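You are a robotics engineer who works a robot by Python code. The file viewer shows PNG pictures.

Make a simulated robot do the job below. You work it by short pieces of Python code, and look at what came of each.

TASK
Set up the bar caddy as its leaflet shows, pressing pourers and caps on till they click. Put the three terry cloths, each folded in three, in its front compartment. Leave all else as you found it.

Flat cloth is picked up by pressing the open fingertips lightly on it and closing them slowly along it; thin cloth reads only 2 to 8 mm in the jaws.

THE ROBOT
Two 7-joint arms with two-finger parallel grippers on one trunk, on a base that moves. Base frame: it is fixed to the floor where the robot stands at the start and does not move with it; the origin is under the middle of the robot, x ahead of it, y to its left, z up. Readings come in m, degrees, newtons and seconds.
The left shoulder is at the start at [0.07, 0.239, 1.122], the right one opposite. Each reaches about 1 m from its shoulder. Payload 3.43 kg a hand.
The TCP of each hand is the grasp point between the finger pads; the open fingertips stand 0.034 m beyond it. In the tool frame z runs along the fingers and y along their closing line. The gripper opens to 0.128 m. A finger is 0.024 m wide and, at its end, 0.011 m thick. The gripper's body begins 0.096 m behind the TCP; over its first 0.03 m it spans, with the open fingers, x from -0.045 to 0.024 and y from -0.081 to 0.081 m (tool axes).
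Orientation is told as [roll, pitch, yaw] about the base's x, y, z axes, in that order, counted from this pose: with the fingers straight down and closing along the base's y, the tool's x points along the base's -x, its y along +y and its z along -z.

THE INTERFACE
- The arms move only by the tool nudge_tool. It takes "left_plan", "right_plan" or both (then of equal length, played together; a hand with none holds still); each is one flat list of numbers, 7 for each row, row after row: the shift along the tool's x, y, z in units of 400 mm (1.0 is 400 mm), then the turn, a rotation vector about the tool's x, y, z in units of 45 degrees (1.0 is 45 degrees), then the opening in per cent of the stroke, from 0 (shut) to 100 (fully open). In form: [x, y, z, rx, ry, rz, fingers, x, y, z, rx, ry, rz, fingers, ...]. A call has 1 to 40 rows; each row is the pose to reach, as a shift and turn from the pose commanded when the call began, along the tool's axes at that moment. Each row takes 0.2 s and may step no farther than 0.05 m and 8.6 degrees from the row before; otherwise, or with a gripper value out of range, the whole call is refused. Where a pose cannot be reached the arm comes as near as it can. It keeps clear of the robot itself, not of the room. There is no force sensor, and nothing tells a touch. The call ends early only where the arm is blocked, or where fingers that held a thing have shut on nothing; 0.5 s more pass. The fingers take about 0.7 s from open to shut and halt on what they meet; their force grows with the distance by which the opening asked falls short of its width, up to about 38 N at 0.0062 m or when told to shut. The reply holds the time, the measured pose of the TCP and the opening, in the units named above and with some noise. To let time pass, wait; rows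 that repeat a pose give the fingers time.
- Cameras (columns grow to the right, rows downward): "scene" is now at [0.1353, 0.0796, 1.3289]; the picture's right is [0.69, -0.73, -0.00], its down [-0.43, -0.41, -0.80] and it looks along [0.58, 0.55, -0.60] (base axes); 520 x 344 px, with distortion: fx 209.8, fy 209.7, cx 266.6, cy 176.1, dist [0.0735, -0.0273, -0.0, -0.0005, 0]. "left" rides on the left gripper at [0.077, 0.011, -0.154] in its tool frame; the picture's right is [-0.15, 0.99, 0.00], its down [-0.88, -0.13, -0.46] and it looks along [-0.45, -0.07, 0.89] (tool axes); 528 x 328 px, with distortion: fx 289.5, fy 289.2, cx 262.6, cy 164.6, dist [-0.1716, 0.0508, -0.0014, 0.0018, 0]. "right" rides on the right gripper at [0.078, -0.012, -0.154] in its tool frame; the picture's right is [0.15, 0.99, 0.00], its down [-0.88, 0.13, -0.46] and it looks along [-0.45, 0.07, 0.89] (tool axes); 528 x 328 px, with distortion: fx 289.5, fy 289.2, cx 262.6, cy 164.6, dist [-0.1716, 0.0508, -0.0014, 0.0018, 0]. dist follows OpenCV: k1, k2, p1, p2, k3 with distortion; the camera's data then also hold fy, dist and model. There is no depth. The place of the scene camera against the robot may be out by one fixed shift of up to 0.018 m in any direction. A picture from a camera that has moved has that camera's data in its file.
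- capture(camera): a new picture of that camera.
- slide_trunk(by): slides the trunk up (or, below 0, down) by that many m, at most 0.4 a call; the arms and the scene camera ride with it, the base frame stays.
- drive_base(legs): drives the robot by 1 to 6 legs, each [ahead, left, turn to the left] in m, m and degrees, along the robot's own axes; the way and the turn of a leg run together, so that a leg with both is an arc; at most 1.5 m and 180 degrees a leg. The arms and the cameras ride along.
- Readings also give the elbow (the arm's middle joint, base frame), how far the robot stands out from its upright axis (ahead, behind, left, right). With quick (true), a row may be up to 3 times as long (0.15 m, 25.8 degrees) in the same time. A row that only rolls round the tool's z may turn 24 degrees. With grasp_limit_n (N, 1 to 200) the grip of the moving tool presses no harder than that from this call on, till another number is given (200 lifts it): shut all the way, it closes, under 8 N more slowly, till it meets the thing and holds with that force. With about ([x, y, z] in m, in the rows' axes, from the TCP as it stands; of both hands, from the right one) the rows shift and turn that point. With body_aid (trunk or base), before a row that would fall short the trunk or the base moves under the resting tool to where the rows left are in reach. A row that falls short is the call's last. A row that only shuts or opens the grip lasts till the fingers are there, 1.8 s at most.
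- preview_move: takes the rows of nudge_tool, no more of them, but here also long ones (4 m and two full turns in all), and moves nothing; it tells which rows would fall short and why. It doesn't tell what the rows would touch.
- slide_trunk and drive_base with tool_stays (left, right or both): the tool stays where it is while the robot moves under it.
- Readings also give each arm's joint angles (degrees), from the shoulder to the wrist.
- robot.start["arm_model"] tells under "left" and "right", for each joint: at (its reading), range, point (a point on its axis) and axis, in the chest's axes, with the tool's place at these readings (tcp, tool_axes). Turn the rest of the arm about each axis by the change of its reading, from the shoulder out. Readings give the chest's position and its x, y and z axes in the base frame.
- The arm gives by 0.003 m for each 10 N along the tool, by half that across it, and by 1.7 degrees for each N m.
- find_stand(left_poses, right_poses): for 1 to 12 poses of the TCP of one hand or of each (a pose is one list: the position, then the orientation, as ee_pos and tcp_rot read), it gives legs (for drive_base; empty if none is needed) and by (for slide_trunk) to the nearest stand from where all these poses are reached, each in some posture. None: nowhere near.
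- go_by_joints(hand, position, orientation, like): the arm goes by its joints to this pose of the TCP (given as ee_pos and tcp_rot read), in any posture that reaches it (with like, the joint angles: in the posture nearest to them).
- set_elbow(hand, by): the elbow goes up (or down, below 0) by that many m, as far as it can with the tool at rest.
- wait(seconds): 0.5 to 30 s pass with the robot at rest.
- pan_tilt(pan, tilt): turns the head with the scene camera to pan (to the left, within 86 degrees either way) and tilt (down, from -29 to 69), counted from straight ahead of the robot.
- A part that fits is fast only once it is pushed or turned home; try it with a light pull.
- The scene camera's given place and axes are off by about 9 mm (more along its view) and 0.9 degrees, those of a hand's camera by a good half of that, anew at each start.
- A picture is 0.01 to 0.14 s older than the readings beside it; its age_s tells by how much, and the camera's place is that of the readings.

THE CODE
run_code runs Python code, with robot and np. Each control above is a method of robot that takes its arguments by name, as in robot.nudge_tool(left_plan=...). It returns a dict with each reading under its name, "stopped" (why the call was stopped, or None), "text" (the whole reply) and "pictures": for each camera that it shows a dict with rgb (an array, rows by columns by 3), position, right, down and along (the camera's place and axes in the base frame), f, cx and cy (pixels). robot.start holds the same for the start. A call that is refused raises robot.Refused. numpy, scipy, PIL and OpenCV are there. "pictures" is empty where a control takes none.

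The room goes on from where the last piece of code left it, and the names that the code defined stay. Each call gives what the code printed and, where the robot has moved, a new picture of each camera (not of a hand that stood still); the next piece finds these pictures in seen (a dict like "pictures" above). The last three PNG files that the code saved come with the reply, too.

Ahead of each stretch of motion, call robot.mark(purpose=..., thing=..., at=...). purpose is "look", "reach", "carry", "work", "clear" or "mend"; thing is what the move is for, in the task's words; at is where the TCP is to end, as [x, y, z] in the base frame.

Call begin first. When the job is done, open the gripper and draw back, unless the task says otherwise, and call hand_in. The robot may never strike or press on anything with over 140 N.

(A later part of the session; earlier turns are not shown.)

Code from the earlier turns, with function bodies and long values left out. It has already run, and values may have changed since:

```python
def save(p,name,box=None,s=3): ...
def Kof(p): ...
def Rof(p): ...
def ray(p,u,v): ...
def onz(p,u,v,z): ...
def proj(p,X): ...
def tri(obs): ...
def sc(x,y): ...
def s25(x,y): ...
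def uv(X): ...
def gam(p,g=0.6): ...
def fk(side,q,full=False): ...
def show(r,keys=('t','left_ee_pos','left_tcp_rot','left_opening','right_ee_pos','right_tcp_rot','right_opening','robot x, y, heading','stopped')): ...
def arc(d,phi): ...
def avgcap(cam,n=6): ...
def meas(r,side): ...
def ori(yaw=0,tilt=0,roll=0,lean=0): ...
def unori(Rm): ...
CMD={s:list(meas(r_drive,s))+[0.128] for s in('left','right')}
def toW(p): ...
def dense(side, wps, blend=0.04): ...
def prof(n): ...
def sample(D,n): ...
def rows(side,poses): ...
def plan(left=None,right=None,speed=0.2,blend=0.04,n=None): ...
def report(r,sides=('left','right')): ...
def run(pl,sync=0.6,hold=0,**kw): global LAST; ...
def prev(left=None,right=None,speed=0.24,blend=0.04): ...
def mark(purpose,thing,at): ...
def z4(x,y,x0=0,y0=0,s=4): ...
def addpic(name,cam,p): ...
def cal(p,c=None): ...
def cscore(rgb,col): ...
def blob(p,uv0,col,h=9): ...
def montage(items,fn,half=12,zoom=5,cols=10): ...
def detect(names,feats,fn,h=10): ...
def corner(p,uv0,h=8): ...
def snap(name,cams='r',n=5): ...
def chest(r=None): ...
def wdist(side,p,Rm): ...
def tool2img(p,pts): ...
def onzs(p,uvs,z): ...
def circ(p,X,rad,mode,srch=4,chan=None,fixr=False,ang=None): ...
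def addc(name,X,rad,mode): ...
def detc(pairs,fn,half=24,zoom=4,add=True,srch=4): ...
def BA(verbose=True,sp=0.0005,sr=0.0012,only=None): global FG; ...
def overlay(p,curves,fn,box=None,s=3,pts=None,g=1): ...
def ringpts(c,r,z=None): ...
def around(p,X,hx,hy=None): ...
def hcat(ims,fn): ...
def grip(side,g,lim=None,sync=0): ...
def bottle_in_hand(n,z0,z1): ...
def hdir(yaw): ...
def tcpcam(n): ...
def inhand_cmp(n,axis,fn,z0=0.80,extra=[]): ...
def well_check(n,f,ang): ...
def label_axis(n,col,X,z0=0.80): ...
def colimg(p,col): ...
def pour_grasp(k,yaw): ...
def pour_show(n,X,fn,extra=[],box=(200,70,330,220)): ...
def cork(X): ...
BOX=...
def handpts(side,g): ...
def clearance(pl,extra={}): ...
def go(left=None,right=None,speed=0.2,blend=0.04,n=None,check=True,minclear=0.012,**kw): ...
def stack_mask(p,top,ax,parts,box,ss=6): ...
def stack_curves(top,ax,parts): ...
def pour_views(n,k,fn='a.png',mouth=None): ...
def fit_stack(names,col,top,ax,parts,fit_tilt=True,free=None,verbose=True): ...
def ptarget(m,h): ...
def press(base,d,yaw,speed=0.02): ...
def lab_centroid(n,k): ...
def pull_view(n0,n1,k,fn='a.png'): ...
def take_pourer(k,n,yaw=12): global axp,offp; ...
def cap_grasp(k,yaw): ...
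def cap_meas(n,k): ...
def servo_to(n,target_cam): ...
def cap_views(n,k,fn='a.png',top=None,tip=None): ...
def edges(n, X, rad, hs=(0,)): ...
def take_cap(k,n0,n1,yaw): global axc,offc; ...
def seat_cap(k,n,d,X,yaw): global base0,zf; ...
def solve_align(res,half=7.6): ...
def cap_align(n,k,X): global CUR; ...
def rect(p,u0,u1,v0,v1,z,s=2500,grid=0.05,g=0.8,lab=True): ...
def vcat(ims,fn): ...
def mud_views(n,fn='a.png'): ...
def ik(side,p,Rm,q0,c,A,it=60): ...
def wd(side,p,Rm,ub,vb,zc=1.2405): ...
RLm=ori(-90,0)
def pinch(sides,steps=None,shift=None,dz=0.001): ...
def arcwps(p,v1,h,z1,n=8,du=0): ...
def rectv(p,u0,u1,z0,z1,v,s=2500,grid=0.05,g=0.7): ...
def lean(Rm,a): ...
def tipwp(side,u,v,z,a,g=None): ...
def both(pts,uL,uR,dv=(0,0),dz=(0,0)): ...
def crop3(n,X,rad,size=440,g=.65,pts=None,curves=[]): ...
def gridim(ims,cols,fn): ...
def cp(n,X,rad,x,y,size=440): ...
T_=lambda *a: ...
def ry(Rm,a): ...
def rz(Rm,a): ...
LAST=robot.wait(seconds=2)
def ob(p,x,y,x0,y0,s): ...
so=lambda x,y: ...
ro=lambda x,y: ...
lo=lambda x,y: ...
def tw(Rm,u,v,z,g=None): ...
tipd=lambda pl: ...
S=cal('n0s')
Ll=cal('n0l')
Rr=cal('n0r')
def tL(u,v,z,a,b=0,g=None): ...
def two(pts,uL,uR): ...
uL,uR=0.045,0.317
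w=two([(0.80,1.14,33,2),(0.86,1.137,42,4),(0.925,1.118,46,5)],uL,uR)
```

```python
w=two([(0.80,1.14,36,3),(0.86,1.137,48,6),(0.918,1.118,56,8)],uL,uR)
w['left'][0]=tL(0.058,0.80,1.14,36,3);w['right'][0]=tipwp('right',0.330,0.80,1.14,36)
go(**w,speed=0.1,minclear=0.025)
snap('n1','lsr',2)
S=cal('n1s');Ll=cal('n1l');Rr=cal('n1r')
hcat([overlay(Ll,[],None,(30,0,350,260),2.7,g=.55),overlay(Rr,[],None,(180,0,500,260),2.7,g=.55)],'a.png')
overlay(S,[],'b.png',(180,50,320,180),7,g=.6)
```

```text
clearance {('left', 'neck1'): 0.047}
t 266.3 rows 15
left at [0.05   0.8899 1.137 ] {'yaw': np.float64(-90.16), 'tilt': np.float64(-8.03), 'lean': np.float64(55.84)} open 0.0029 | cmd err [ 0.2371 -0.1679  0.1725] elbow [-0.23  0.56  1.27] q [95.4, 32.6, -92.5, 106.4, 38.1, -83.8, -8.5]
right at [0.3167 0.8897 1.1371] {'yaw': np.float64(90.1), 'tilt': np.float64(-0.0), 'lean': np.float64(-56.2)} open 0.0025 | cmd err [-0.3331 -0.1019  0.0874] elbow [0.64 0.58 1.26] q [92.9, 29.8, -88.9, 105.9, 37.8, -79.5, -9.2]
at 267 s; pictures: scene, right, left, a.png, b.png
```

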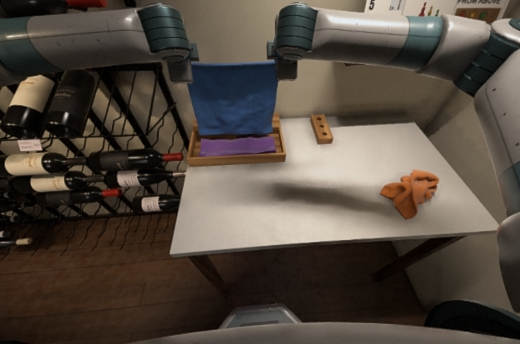

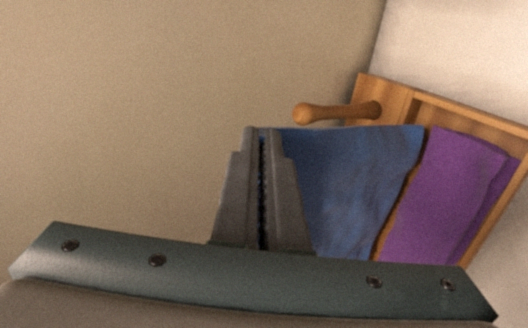

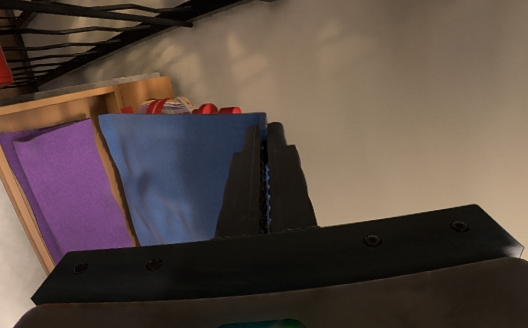

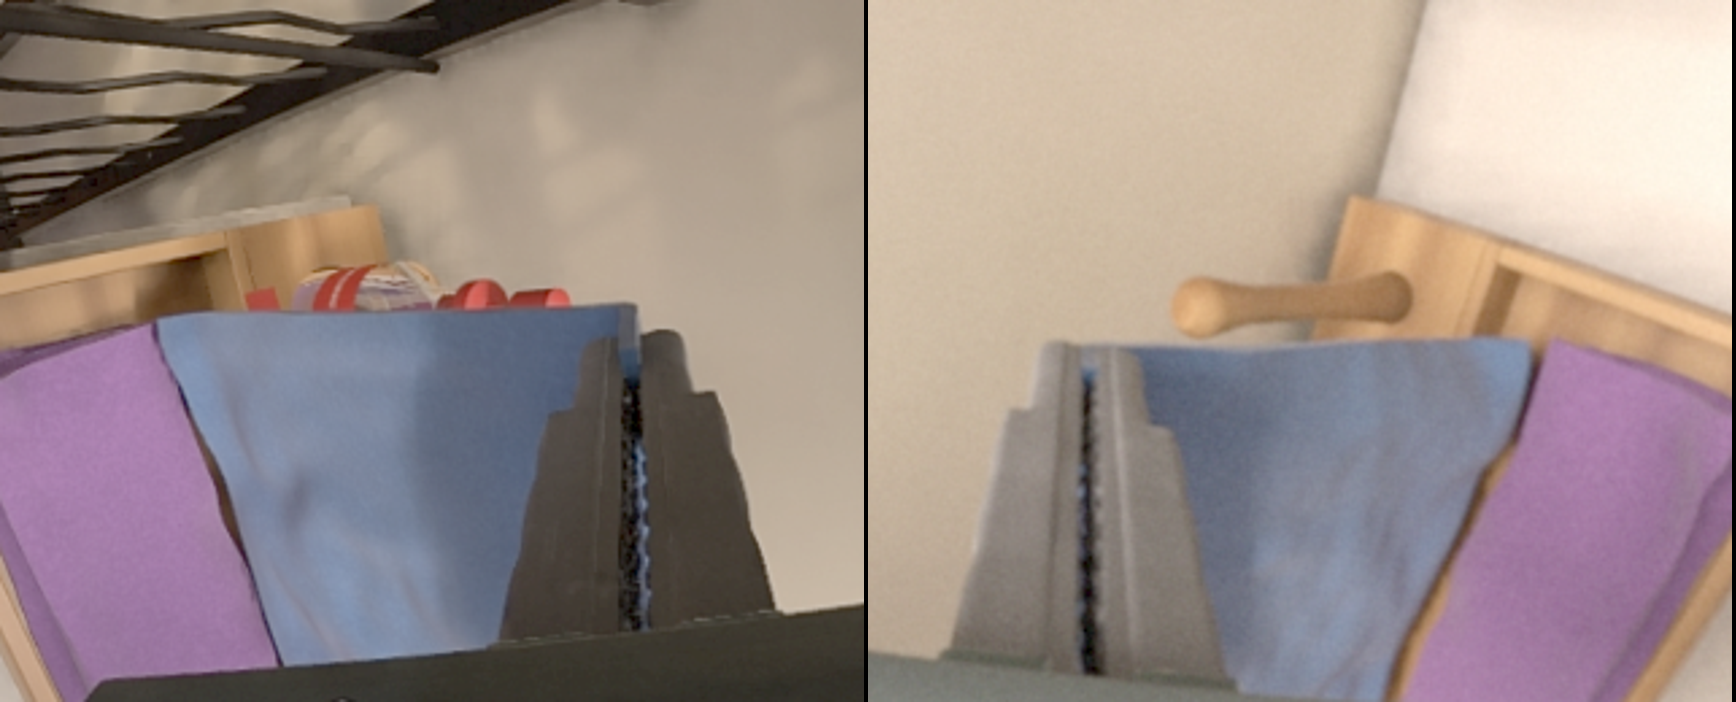

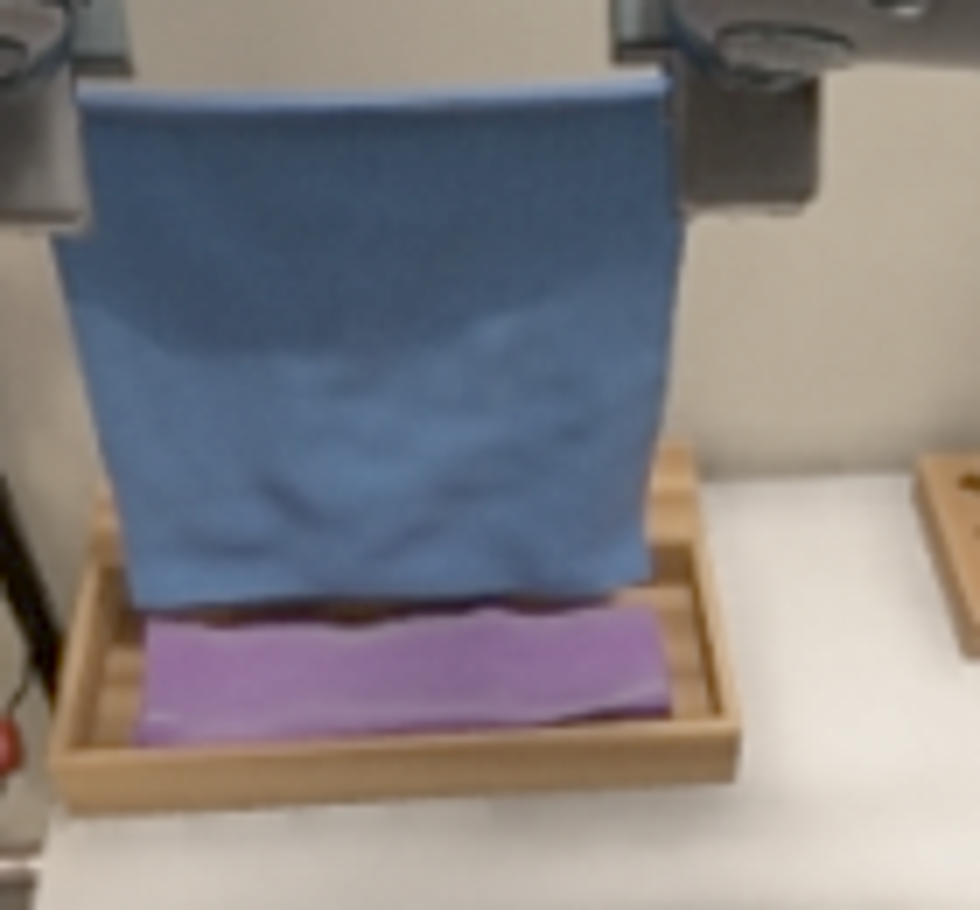

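```python
print('BL',tri([ob(S,135,611,180,50,7),ob(Ll,158,317,30,0,2.7)]))
print('BR',tri([ob(S,648,579,180,50,7),ob(Rr,1529-868,342,180,0,2.7)]))
print('pBL',tri([ob(S,148,617,180,50,7),ob(Ll,154,322,30,0,2.7)]))
print('pBR',tri([ob(S,655,604,180,50,7),ob(Rr,1551-868,339,180,0,2.7)]))
for x,y in [(135,611),(250,603),(350,597),(450,596),(560,596),(648,579)]:
    print(onz(*ob(S,x,y,180,50,7),0.843).round(3))
```

```text
BL (array([0.0159, 0.9082, 0.8489]), [0.0017, 0.0017])
BR (array([0.3086, 0.9226, 0.8428]), [0.0006, 0.0006])
pBL (array([0.0197, 0.9094, 0.8419]), [0.0002, 0.0002])
pBR (array([0.3119, 0.9178, 0.8281]), [0.0015, 0.0015])
[0.012 0.914 0.843]
[0.077 0.917 0.843]
[0.134 0.918 0.843]
[0.192 0.915 0.843]
[0.256 0.911 0.843]
[0.309 0.922 0.843]
at 267 s; pictures: none, as the robot has not moved
```

```python
L0=cal('n0l');R0=cal('n0r')
print('pFL',tri([ob(S,148,617,180,50,7),ob(Ll,154,322,30,0,2.7),ob(L0,498,79,170,10,4)]),tri([ob(Ll,154,322,30,0,2.7),ob(L0,498,79,170,10,4)]))
print('pFR',tri([ob(S,655,604,180,50,7),ob(Rr,1551-868,339,180,0,2.7),ob(R0,895-724,184,180,40,4)]))
print('pNL',tri([ob(S,140,715,180,50,7),ob(L0,281,125,170,10,4)]))
print('pNR',tri([ob(S,668,686,180,50,7),ob(R0,1095-724,228,180,40,4)]))
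ims=[]
for z in (0.822,0.832):
    ims.append([rect(p,-0.02,0.345,0.79,0.95,z,s=1600) for p in (L0,R0,S)])
hcat(ims[0],'a.png');hcat(ims[1],'b.png')
```

```text
pFL (array([0.0195, 0.9111, 0.8409]), [0.0003, 0.0014, 0.0017]) (array([0.0181, 0.8973, 0.8732]), [0.0003, 0.0003])
pFR (array([0.3119, 0.9176, 0.8281]), [0.0014, 0.0016, 0.0002])
pNL (array([0.0262, 0.8142, 0.8565]), [0.0036, 0.0036])
pNR (array([0.3144, 0.8161, 0.8548]), [0.0056, 0.0056])
at 267 s; pictures: a.png, b.png
```

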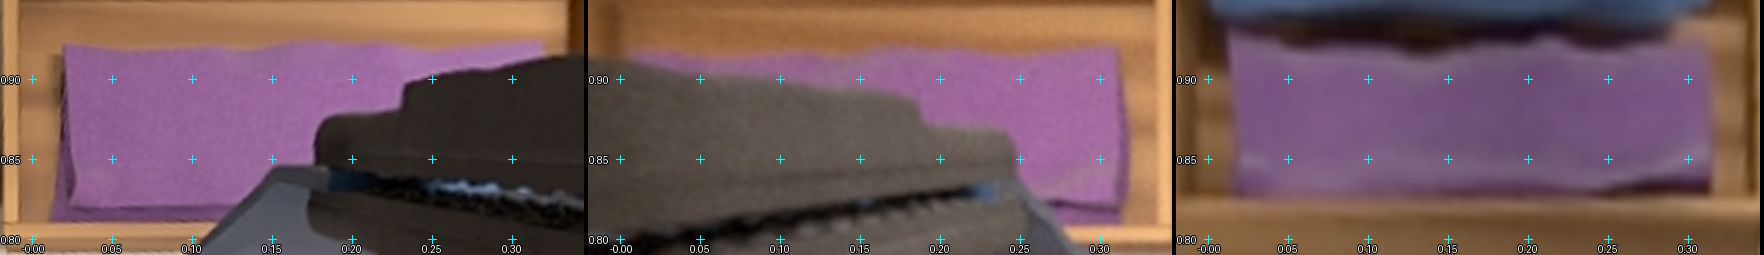

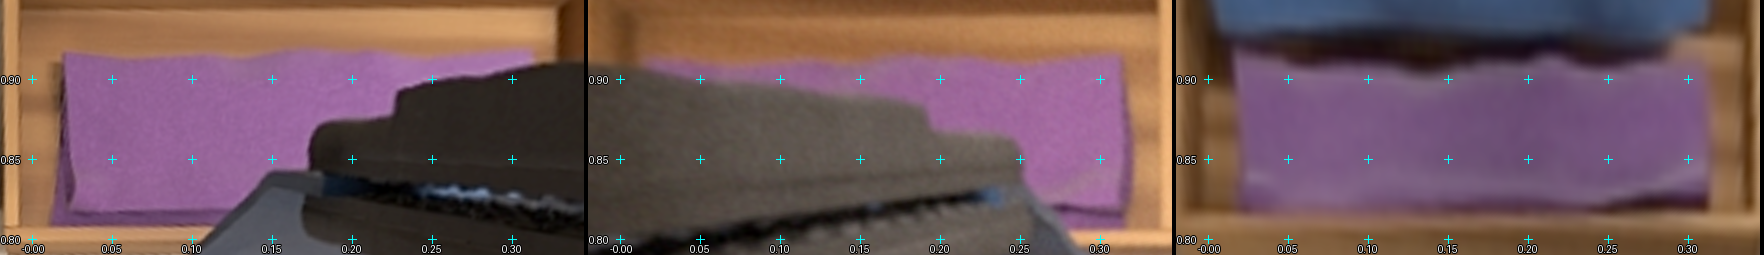

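```python
w=two([(0.907,1.110,55,8),(0.885,1.092,52,7),(0.814,1.015,38,5)],uL,uR)
mark('work','blue terry cloth',w['right'][-1][0])
go(**w,speed=0.08,blend=0.015,minclear=0.02)
def look3(n,sb=(180,70,320,190),lb=(30,0,350,260),rb=(180,0,500,260),k=2):
    global S,Ll,Rr
    snap(n,'lsr',k);S=cal(n+'s');Ll=cal(n+'l');Rr=cal(n+'r')
    hcat([overlay(Ll,[],None,lb,2.7,g=.55),overlay(Rr,[],None,rb,2.7,g=.55)],'a.png')
    overlay(S,[],'b.png',sb,7,g=.6)
look3('n2')
```

```text
clearance {('left', 'neck1'): 0.048}
t 269.9 rows 12
Traceback (most recent call last):
  File "code42", line 28, in go
    return run(pl,**kw)
  File "code12", line 71, in run
    print('t',r['t'],'rows',n);report(r,list(pl))
                               ~~~~~~^^^^^^^^^^^^
  File "code12", line 57, in report
    p,Rm=meas(r,s);print(s,'at',p,unori(Rm),'open',r[s+'_opening'],'| cmd err',(p-CMD[s][0])*1000,'elbow',(W@np.array(r[s+'_elbow'])).round(2),'q',r[s+'_joint angles'])
         ~~~~^^^^^
  File "code12", line 6, in meas
    p=W@np.array(r[side+'_ee_pos']);Rm=W@Rot.from_euler('xyz',r[side+'_tcp_rot'],degrees=True).as_matrix()@R0
                                       ~~~~~~~~~~~~~~~~~~~~~~~~~~~~~~~~~~~~~~~~~~~~~~~~~~~~~~~~~~~~~~~~~~~^~~
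ValueError: matmul: Input operand 1 does not have enough dimensions (has 0, gufunc core with signature (n?,k),(k,m?)->(n?,m?) requires 1)
at 270 s; pictures: scene, right, left
```

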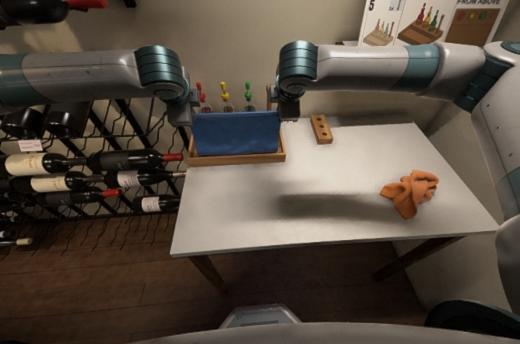

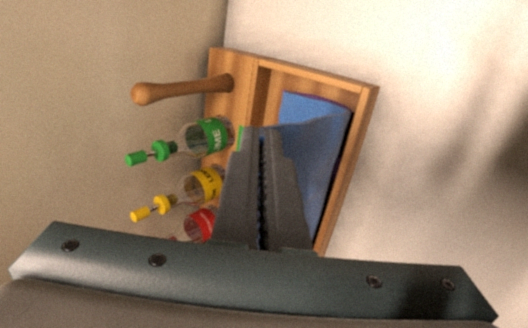

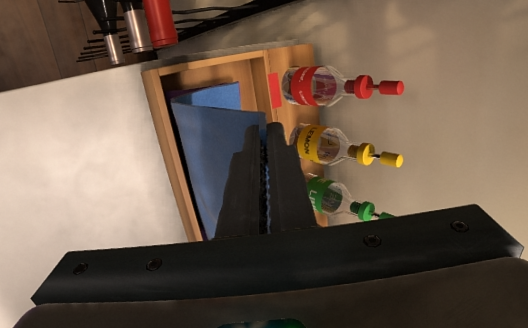

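```python
R0=np.diag([-1.,1,-1])
report(LAST)
import types
used=set()
def names(c):
    s=set(c.co_names)
    for k in c.co_consts:
        if isinstance(k,types.CodeType): s|=names(k)
    return s
for k,f in list(globals().items()):
    if isinstance(f,types.FunctionType) and f.__globals__ is globals() and k in ('go','plan','run','grip','pinch','mark','ori','lean','tipwp','both','snap','rect','rectv','crop3','cp','tri','onz','proj','overlay','cal','addpic','avgcap','meas','rows','dense','sample','prof','chest','wdist','ray','Rof','Kof','gam','unori','tcpcam','around','cscore'):
        used|={n for n in names(f.__code__) if n in globals() and not callable(globals()[n]) and not isinstance(globals()[n],types.ModuleType)}
print(used)
def look3(n,sb=(180,70,320,190),lb=(30,0,350,260),rb=(180,0,500,260),k=2,s=2.7):
    global S,Ll,Rr
    snap(n,'lsr',k);S=cal(n+'s');Ll=cal(n+'l');Rr=cal(n+'r')
    hcat([overlay(Ll,[],None,lb,s,g=.55),overlay(Rr,[],None,rb,s,g=.55)],'a.png')
    overlay(S,[],'b.png',sb,7,g=.6)
look3('n2',lb=(120,40,320,240),rb=(200,40,400,240),s=4.3)
hcat([rect(Ll,-0.03,0.2,0.76,1.0,0.833,s=3000),rect(Rr,0.13,0.36,0.76,1.0,0.833,s=3000)],'c.png')
```

```text
left at [0.048  0.7934 1.041 ] {'yaw': np.float64(-90.09), 'tilt': np.float64(-4.97), 'lean': np.float64(38.29)} open 0.0029 | cmd err [ 0.0003  0.2958 -0.6904] elbow [-0.26  0.55  1.24] q [90.5, 36.6, -92.6, 116.5, 50.5, -86.8, -6.6]
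right at [0.3173 0.7932 1.0424] {'yaw': np.float64(90.12), 'tilt': np.float64(0.13), 'lean': np.float64(-37.7)} open 0.0025 | cmd err [0.2614 0.1389 0.6076] elbow [0.65 0.57 1.23] q [88.7, 31.7, -89.7, 114.7, 51.0, -85.8, -5.6]
{'LAST', 'CAL', 'items', 'MOUNT', 'R90', 'AM', 'c_', 'LOG', 'RD', 'robot', 'R0', 'CMD', 'PIC', 'W', 'RLm', 'T'}
at 270 s; pictures: a.png, b.png, c.png
```

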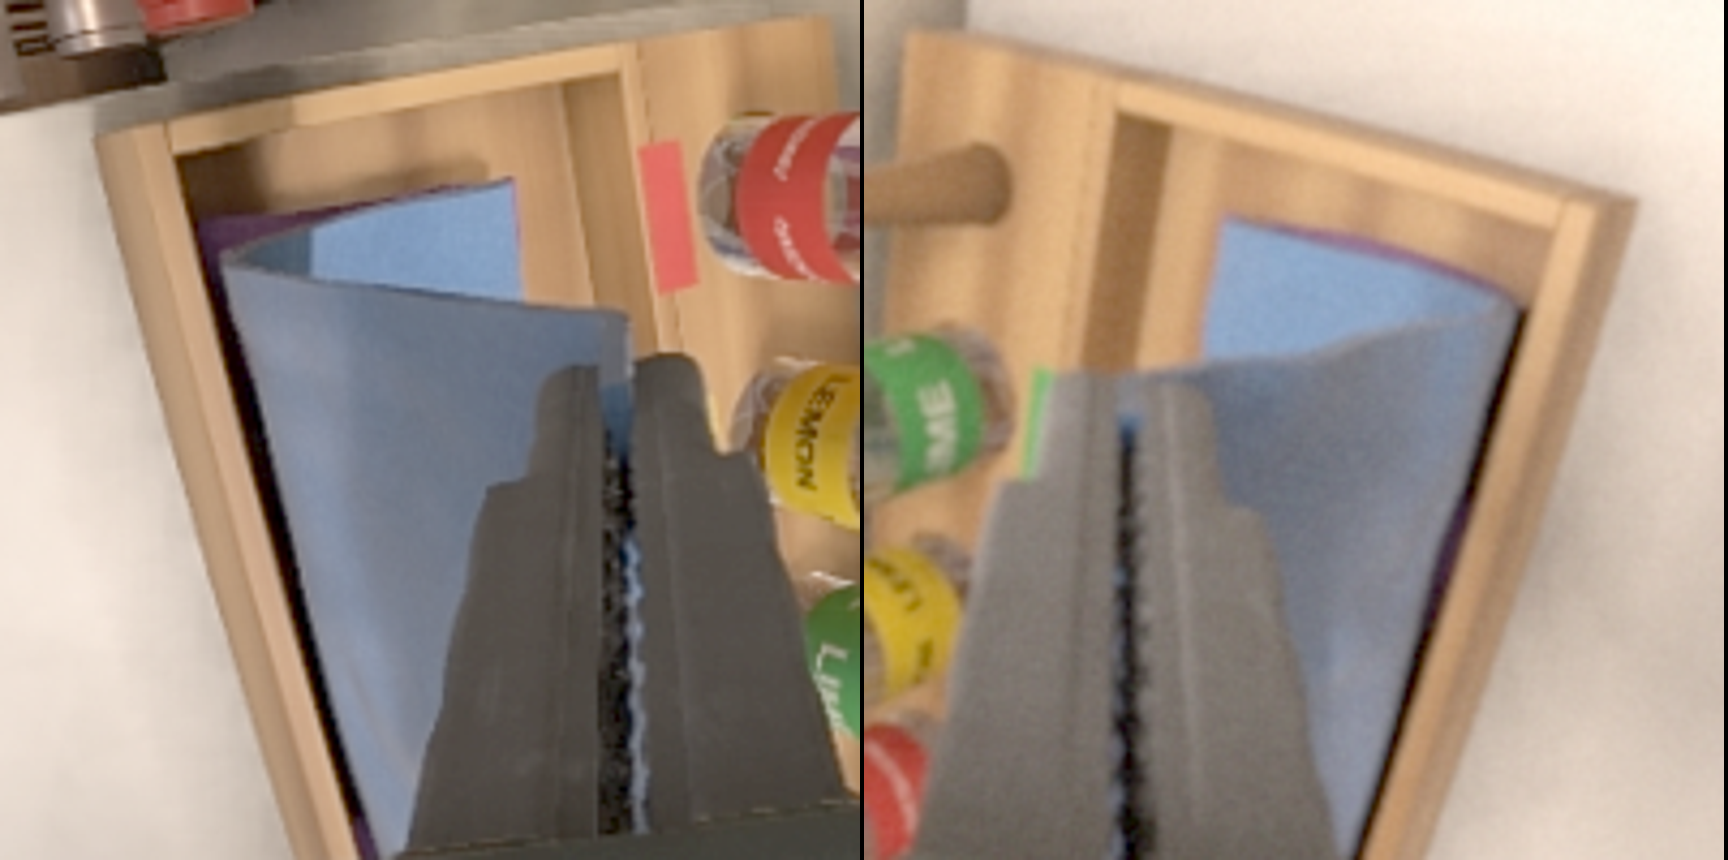

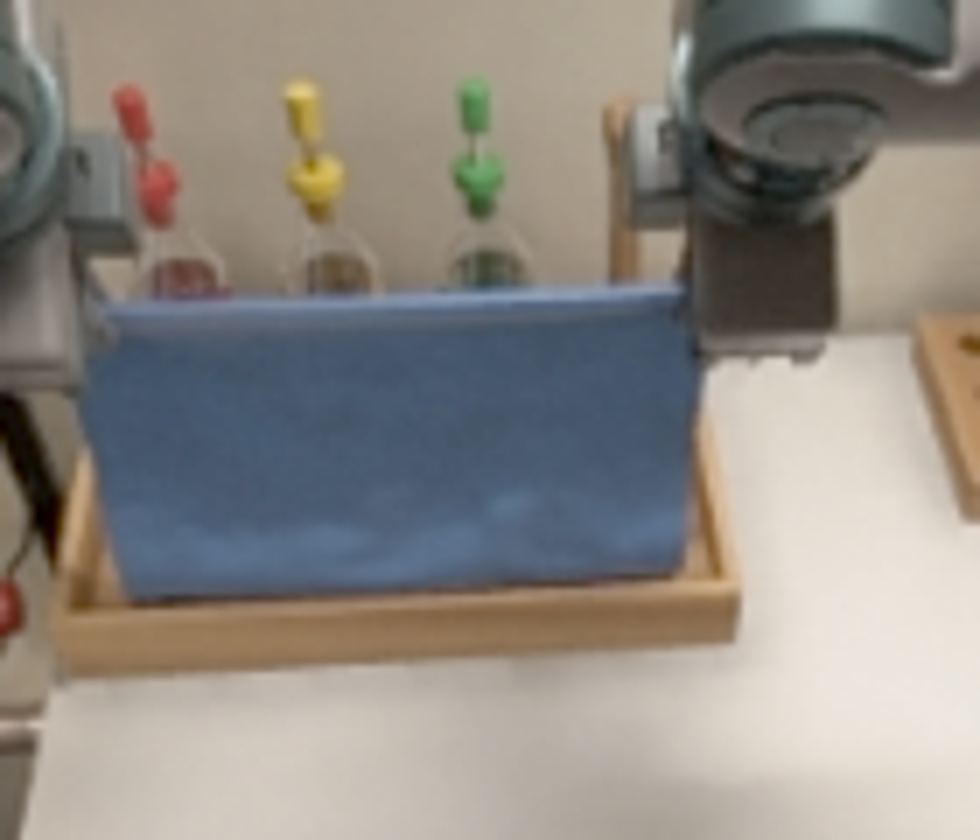

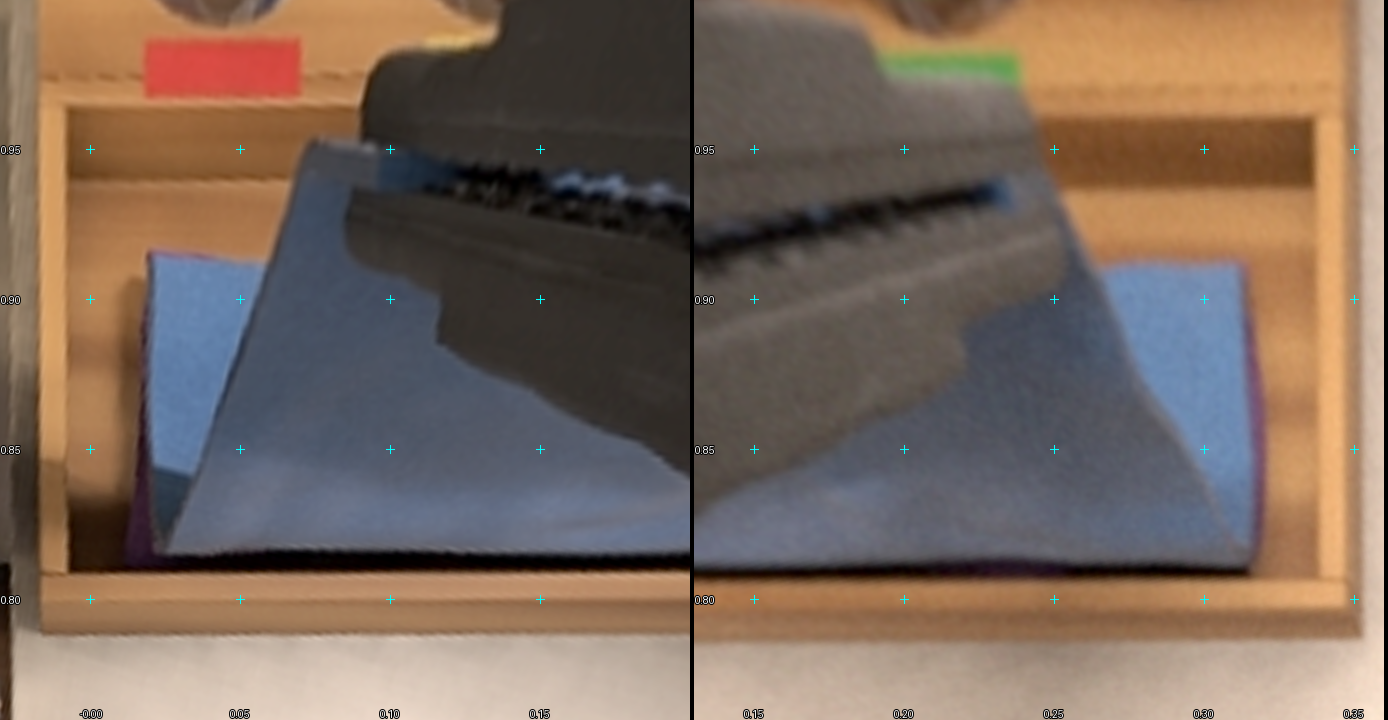

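```python
uL,uR=0.040,0.312
w=two([(0.855,0.999,34,5),(0.895,0.966,29,6),(0.920,0.921,25,6)],uL,uR)
w['left'][0]=tL(0.043,0.855,0.999,34,5);w['right'][0]=tipwp('right',0.315,0.855,0.999,34)
mark('work','blue terry cloth',w['right'][-1][0])
go(**w,speed=0.08,blend=0.02,minclear=0.02)
look3('n3',lb=(100,20,320,240),rb=(200,20,420,240),s=4)
hcat([rect(Ll,-0.03,0.2,0.76,1.0,0.84,s=3000),rect(Rr,0.13,0.36,0.76,1.0,0.84,s=3000)],'c.png')
```

```text
clearance {('left', 'rackL2'): 0.039, ('left', 'bottles'): 0.048}
t 273.3 rows 13
left at [0.0434 0.9066 0.9516] {'yaw': np.float64(-90.15), 'tilt': np.float64(-5.97), 'lean': np.float64(25.18)} open 0.0029 | cmd err [-0.105   0.881  -0.0457] elbow [-0.19  0.58  1.2 ] q [85.3, 26.4, -93.4, 81.7, 61.4, -75.5, -28.7]
right at [0.3118 0.9058 0.9525] {'yaw': np.float64(90.11), 'tilt': np.float64(0.22), 'lean': np.float64(-25.1)} open 0.0025 | cmd err [-0.2357  0.2184  0.6855] elbow [0.58 0.6  1.19] q [83.6, 22.0, -90.1, 80.1, 62.4, -73.5, -27.9]
at 273 s; pictures: scene, right, left, a.png, b.png, c.png
```

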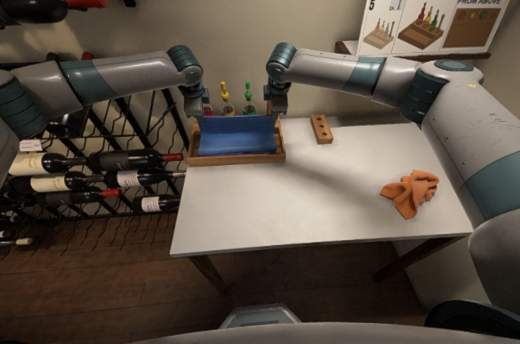

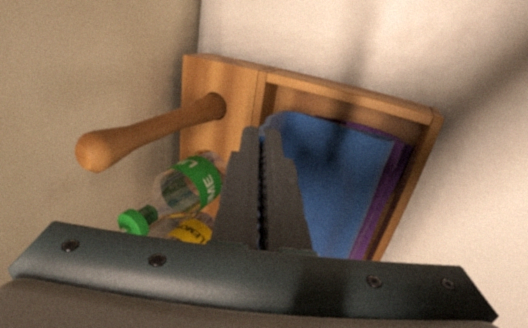

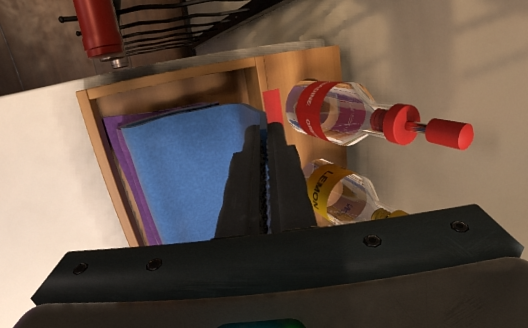

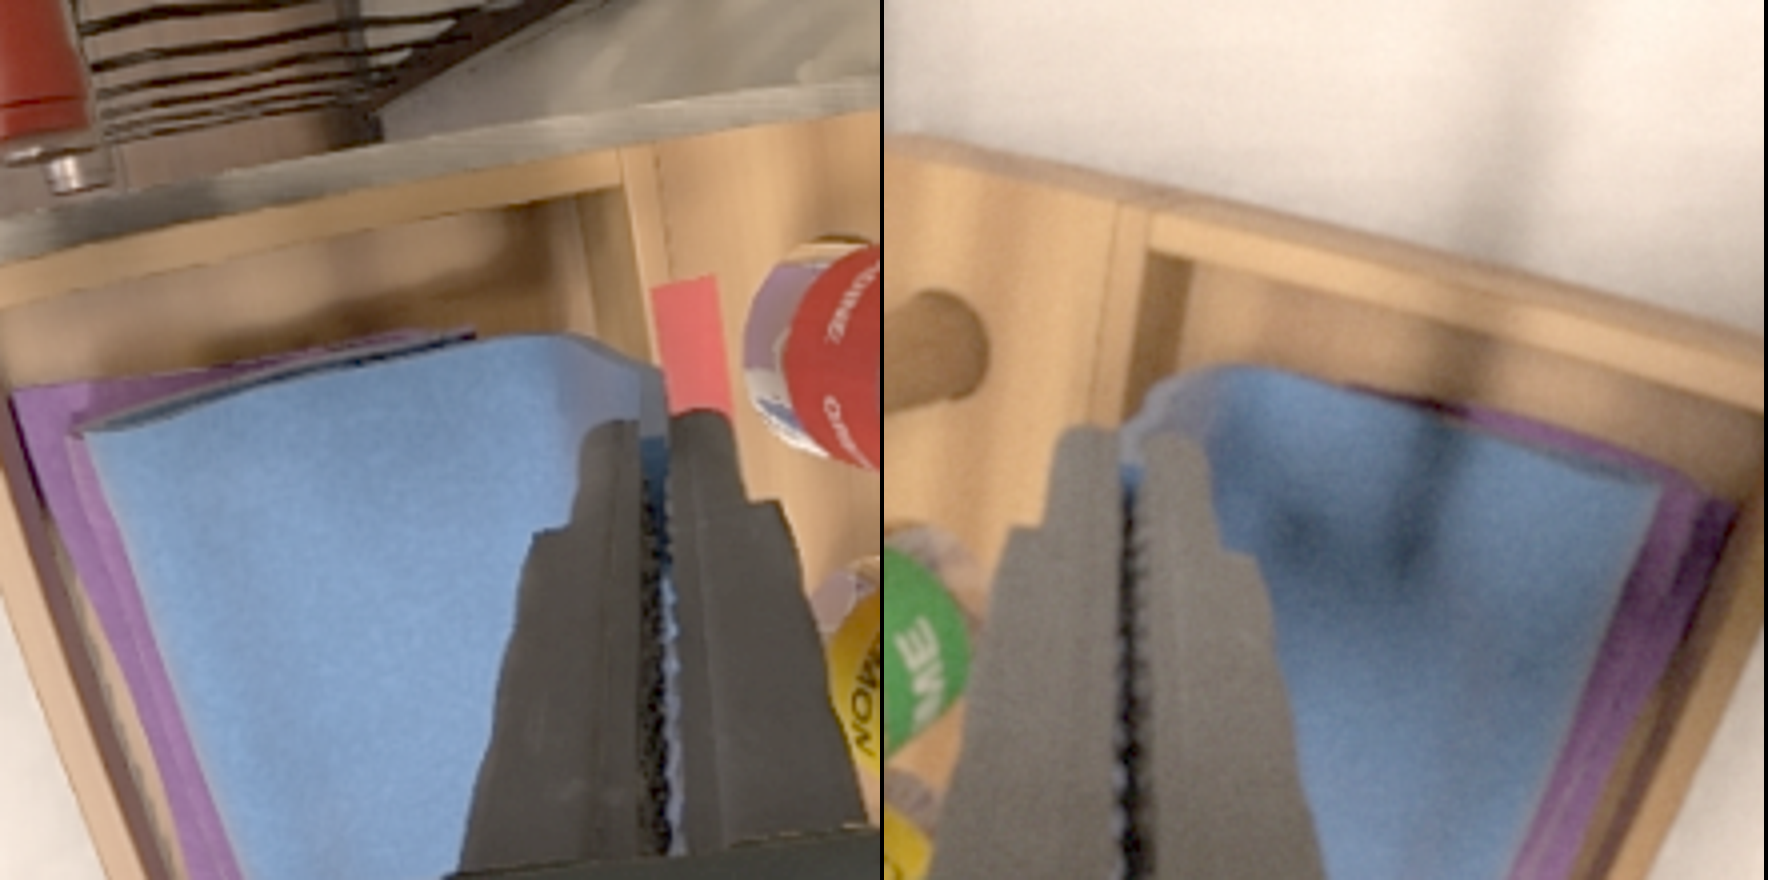

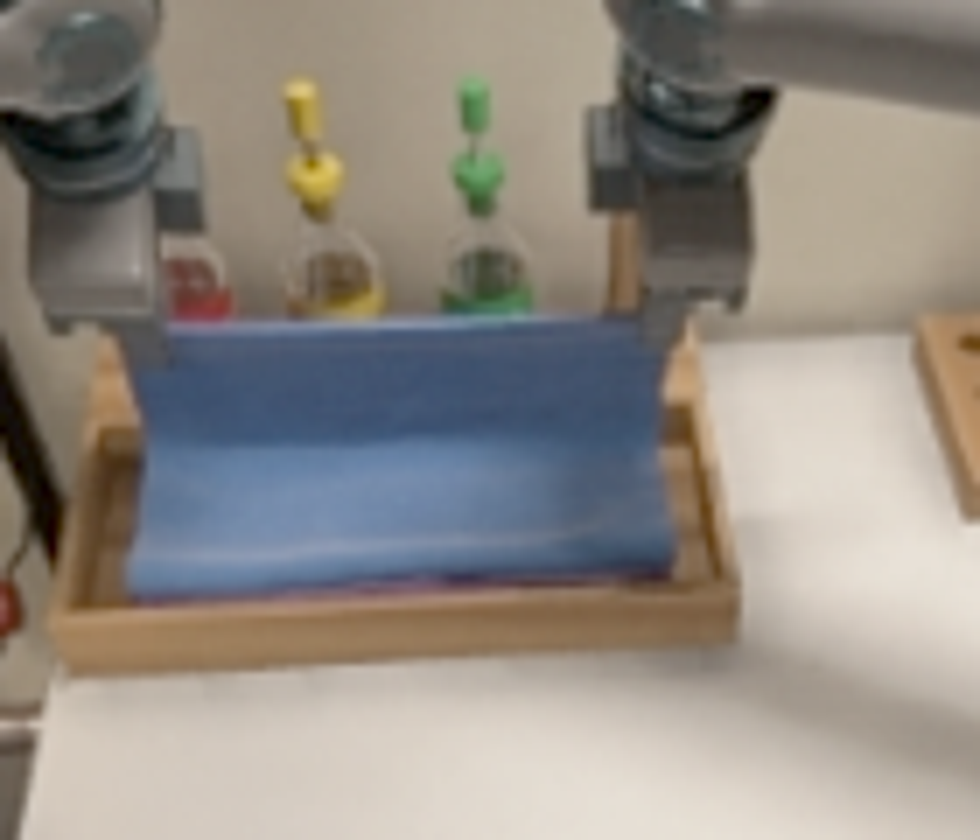

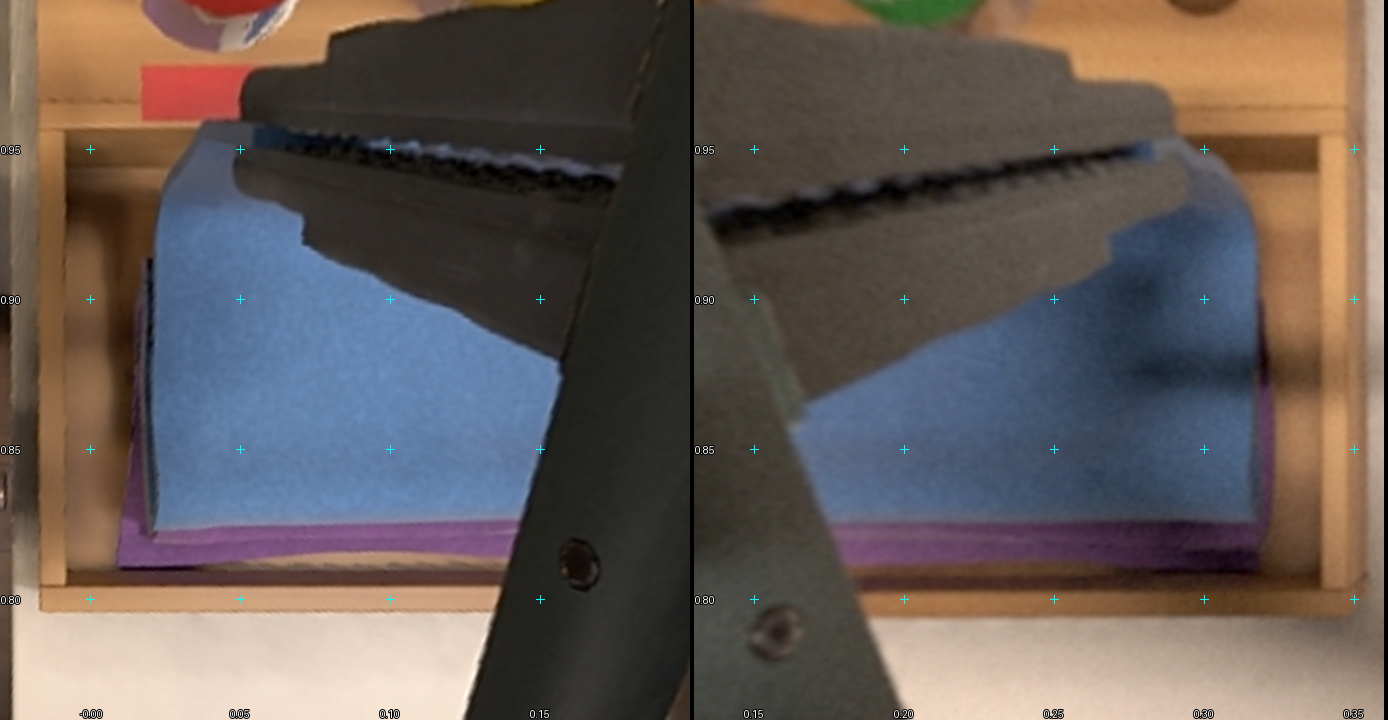

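```python
w=two([(0.905,0.910,27,6),(0.87,0.899,32,6),(0.848,0.878,38,6),(0.838,0.858,42,6)],uL,uR)
mark('work','blue terry cloth',w['right'][-1][0])
go(**w,speed=0.07,blend=0.012,minclear=0.02,sync=0)
look3('n4',lb=(140,20,360,240),rb=(160,20,380,240),s=4)
hcat([rect(Ll,-0.03,0.2,0.76,1.0,0.85,s=3000),rect(Rr,0.13,0.36,0.76,1.0,0.85,s=3000)],'c.png')
```

```text
clearance {('left', 'rackL'): 0.039, ('left', 'rackL2'): 0.035, ('left', 'bottles'): 0.049}
t 276.2 rows 12
left at [0.044  0.8155 0.8831] {'yaw': np.float64(-89.94), 'tilt': np.float64(-6.05), 'lean': np.float64(41.84)} open 0.0029 | cmd err [ 0.4708  0.0973 -0.0285] elbow [-0.24  0.55  1.14] q [76.0, 34.0, -99.8, 107.7, 29.6, -77.6, -1.0]
right at [0.3122 0.8147 0.8836] {'yaw': np.float64(90.18), 'tilt': np.float64(-0.27), 'lean': np.float64(-41.6)} open 0.0025 | cmd err [ 0.1547 -0.5943  0.3331] elbow [0.63 0.56 1.13] q [74.0, 29.1, -96.8, 106.2, 29.7, -75.9, -1.3]
at 276 s; pictures: scene, right, left, a.png, b.png, c.png
```

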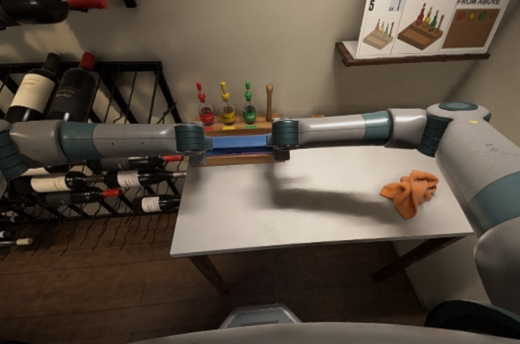

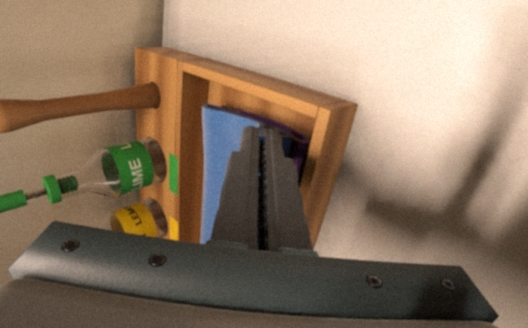

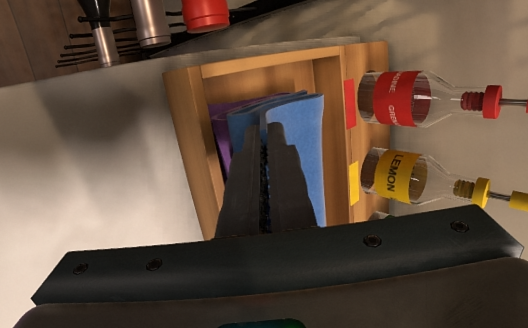

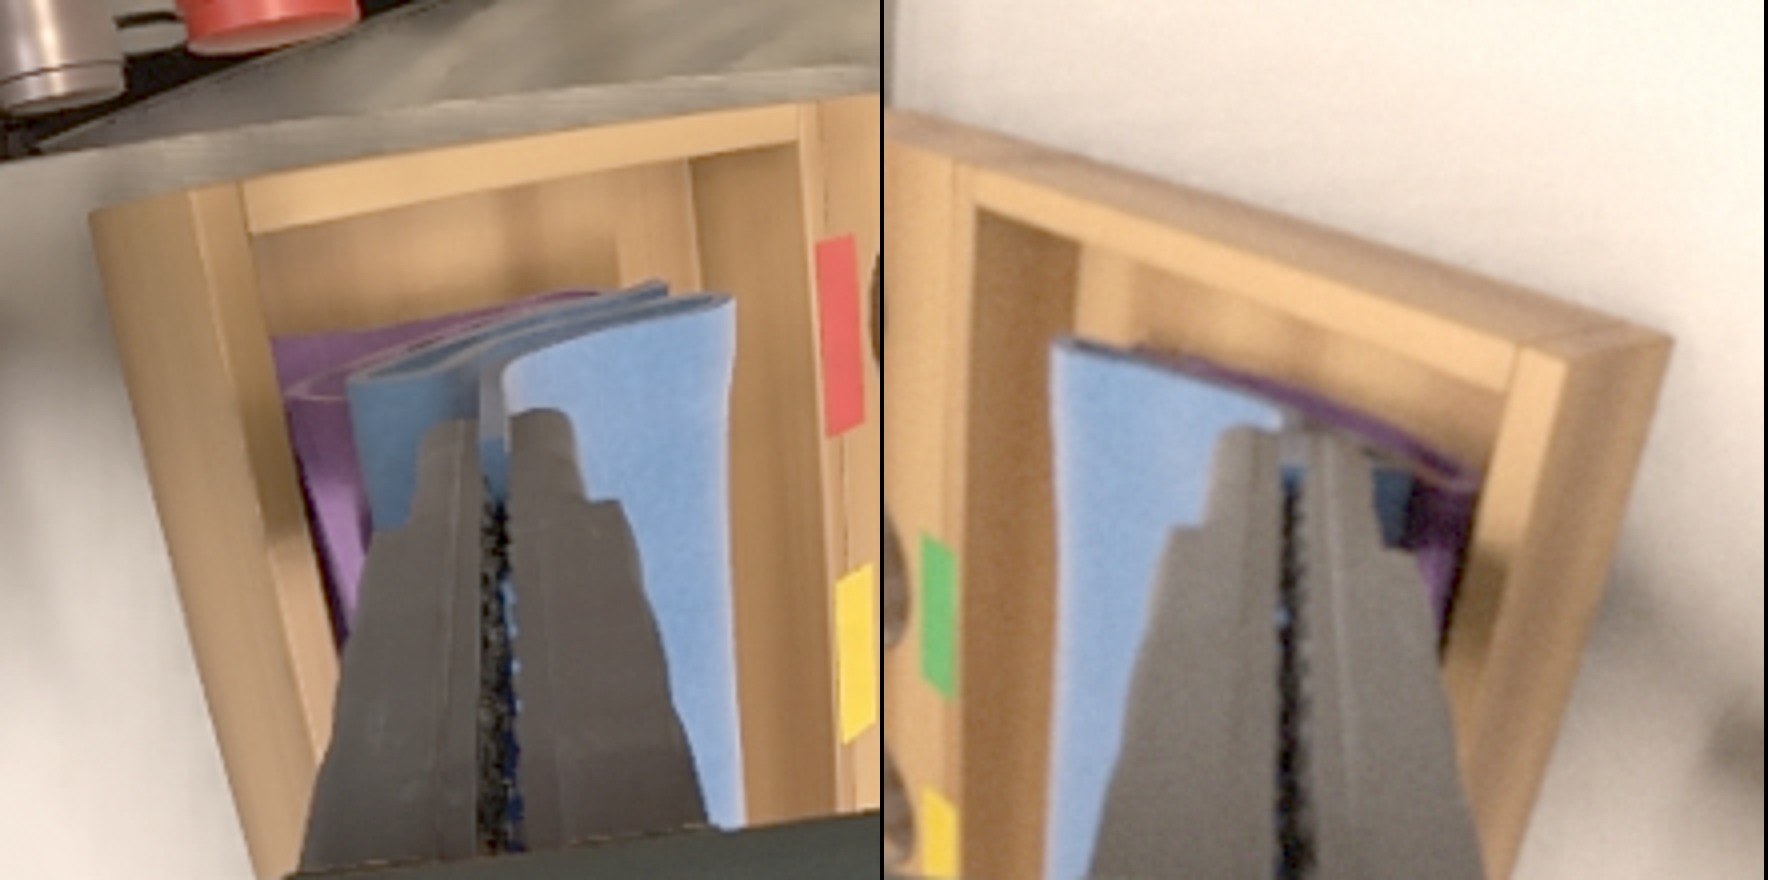

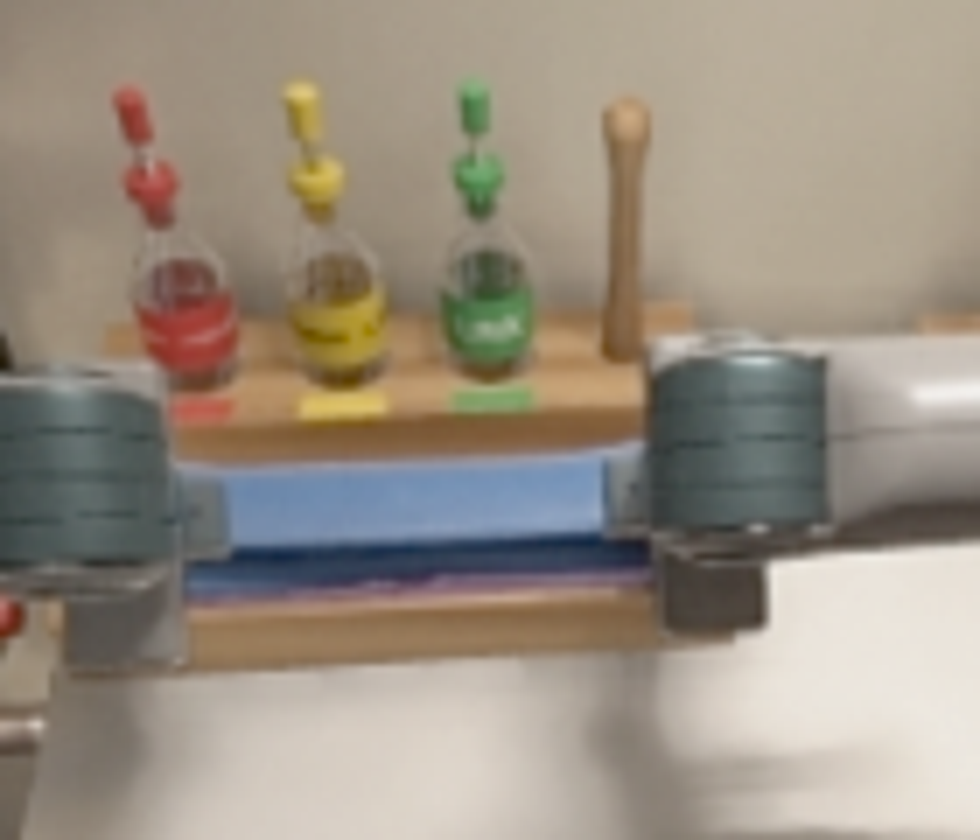

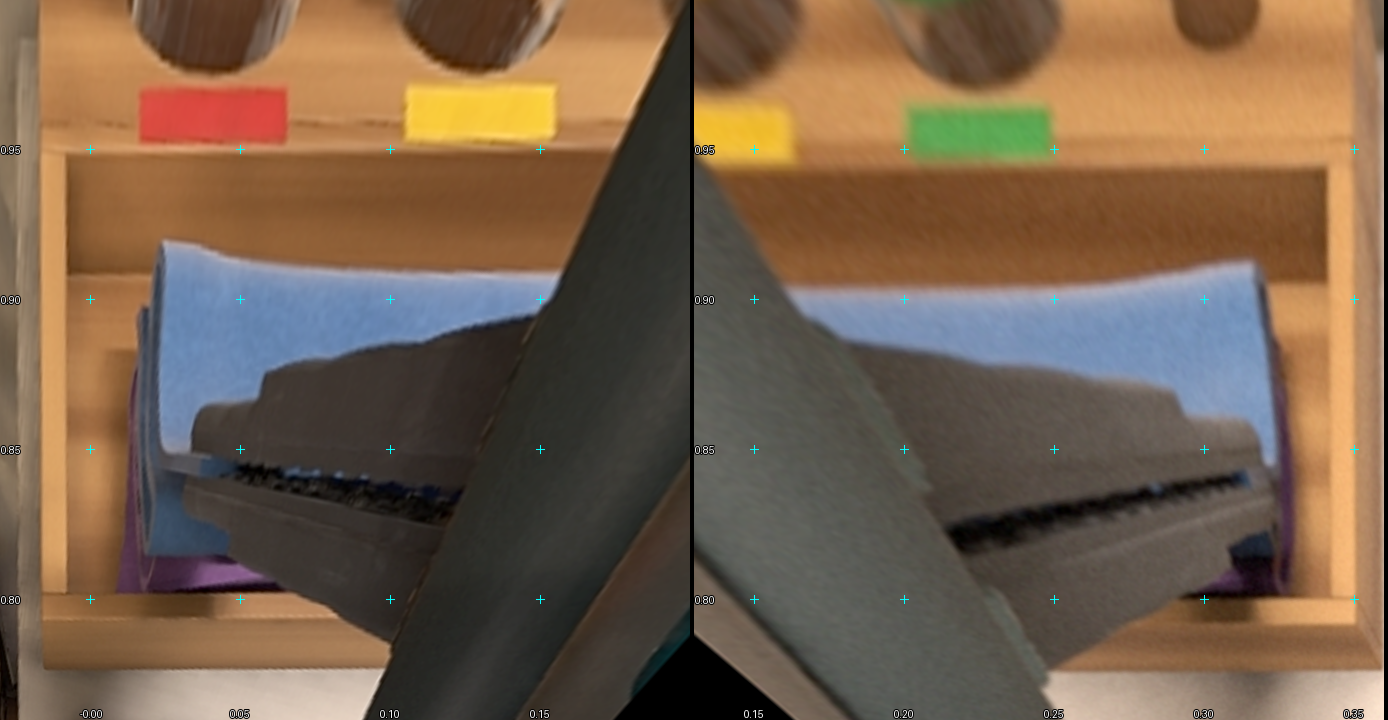

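```python
def letgo(g=0.017,back=0.045,up=0.03):
    nrm=lambda s:(lambda y:y*np.sign(y[2]))(CMD[s][1][:,1])
    run({s:[(CMD[s][0]+nrm(s)*0.003,CMD[s][1],0.010),(CMD[s][0]+nrm(s)*(g-0.003)/2*0.8,CMD[s][1],g),(CMD[s][0]+nrm(s)*(g-0.003)/2*0.8,CMD[s][1],g)] for s in('left','right')},sync=0)
    go(**{s:[(CMD[s][0]-back*CMD[s][1][:,2],None,None),(CMD[s][0]-(back+0.03)*CMD[s][1][:,2]+[0.01,0,up],None,0.03)] for s in('left','right')},speed=0.09,blend=0.015)
mark('clear','blue terry cloth',CMD['right'][0]-0.075*CMD['right'][1][:,2]+[0.01,0,0.03])
letgo()
look3('n5',lb=(100,20,340,240),rb=(180,20,420,240),s=3.6)
hcat([rect(Ll,-0.03,0.2,0.76,1.0,0.848,s=3000),rect(Rr,0.13,0.36,0.76,1.0,0.848,s=3000)],'c.png')
```

```text
t 277.0 rows 3
left at [0.0431 0.8193 0.8866] {'yaw': np.float64(-89.93), 'tilt': np.float64(-6.04), 'lean': np.float64(41.74)} open 0.0169 | cmd err [-0.4339 -0.2236 -0.2756] elbow [-0.24  0.55  1.15] q [76.4, 34.0, -99.6, 107.3, 30.2, -77.4, -1.6]
right at [0.3122 0.8186 0.887 ] {'yaw': np.float64(90.28), 'tilt': np.float64(-0.27), 'lean': np.float64(-41.7)} open 0.0166 | cmd err [ 0.1969 -0.8561 -0.0141] elbow [0.63 0.56 1.13] q [74.3, 29.0, -96.5, 105.7, 30.1, -75.7, -1.8]
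clearance {('left', 'rackL'): 0.042}
t 279.3 rows 9
left at [0.0613 0.7695 0.9722] {'yaw': np.float64(-90.44), 'tilt': np.float64(-6.47), 'lean': np.float64(42.02)} open 0.0298 | cmd err [-0.0883 -0.1287 -0.1062] elbow [-0.24  0.55  1.19] q [82.9, 34.7, -96.3, 120.4, 37.3, -89.4, 1.0]
right at [0.3219 0.769  0.9726] {'yaw': np.float64(90.2), 'tilt': np.float64(0.0), 'lean': np.float64(-41.8)} open 0.0298 | cmd err [-0.1236 -0.2559 -0.1499] elbow [0.66 0.56 1.18] q [81.0, 32.9, -93.6, 119.9, 37.0, -85.7, 0.5]
at 279 s; pictures: scene, right, left, a.png, b.png, c.png
```

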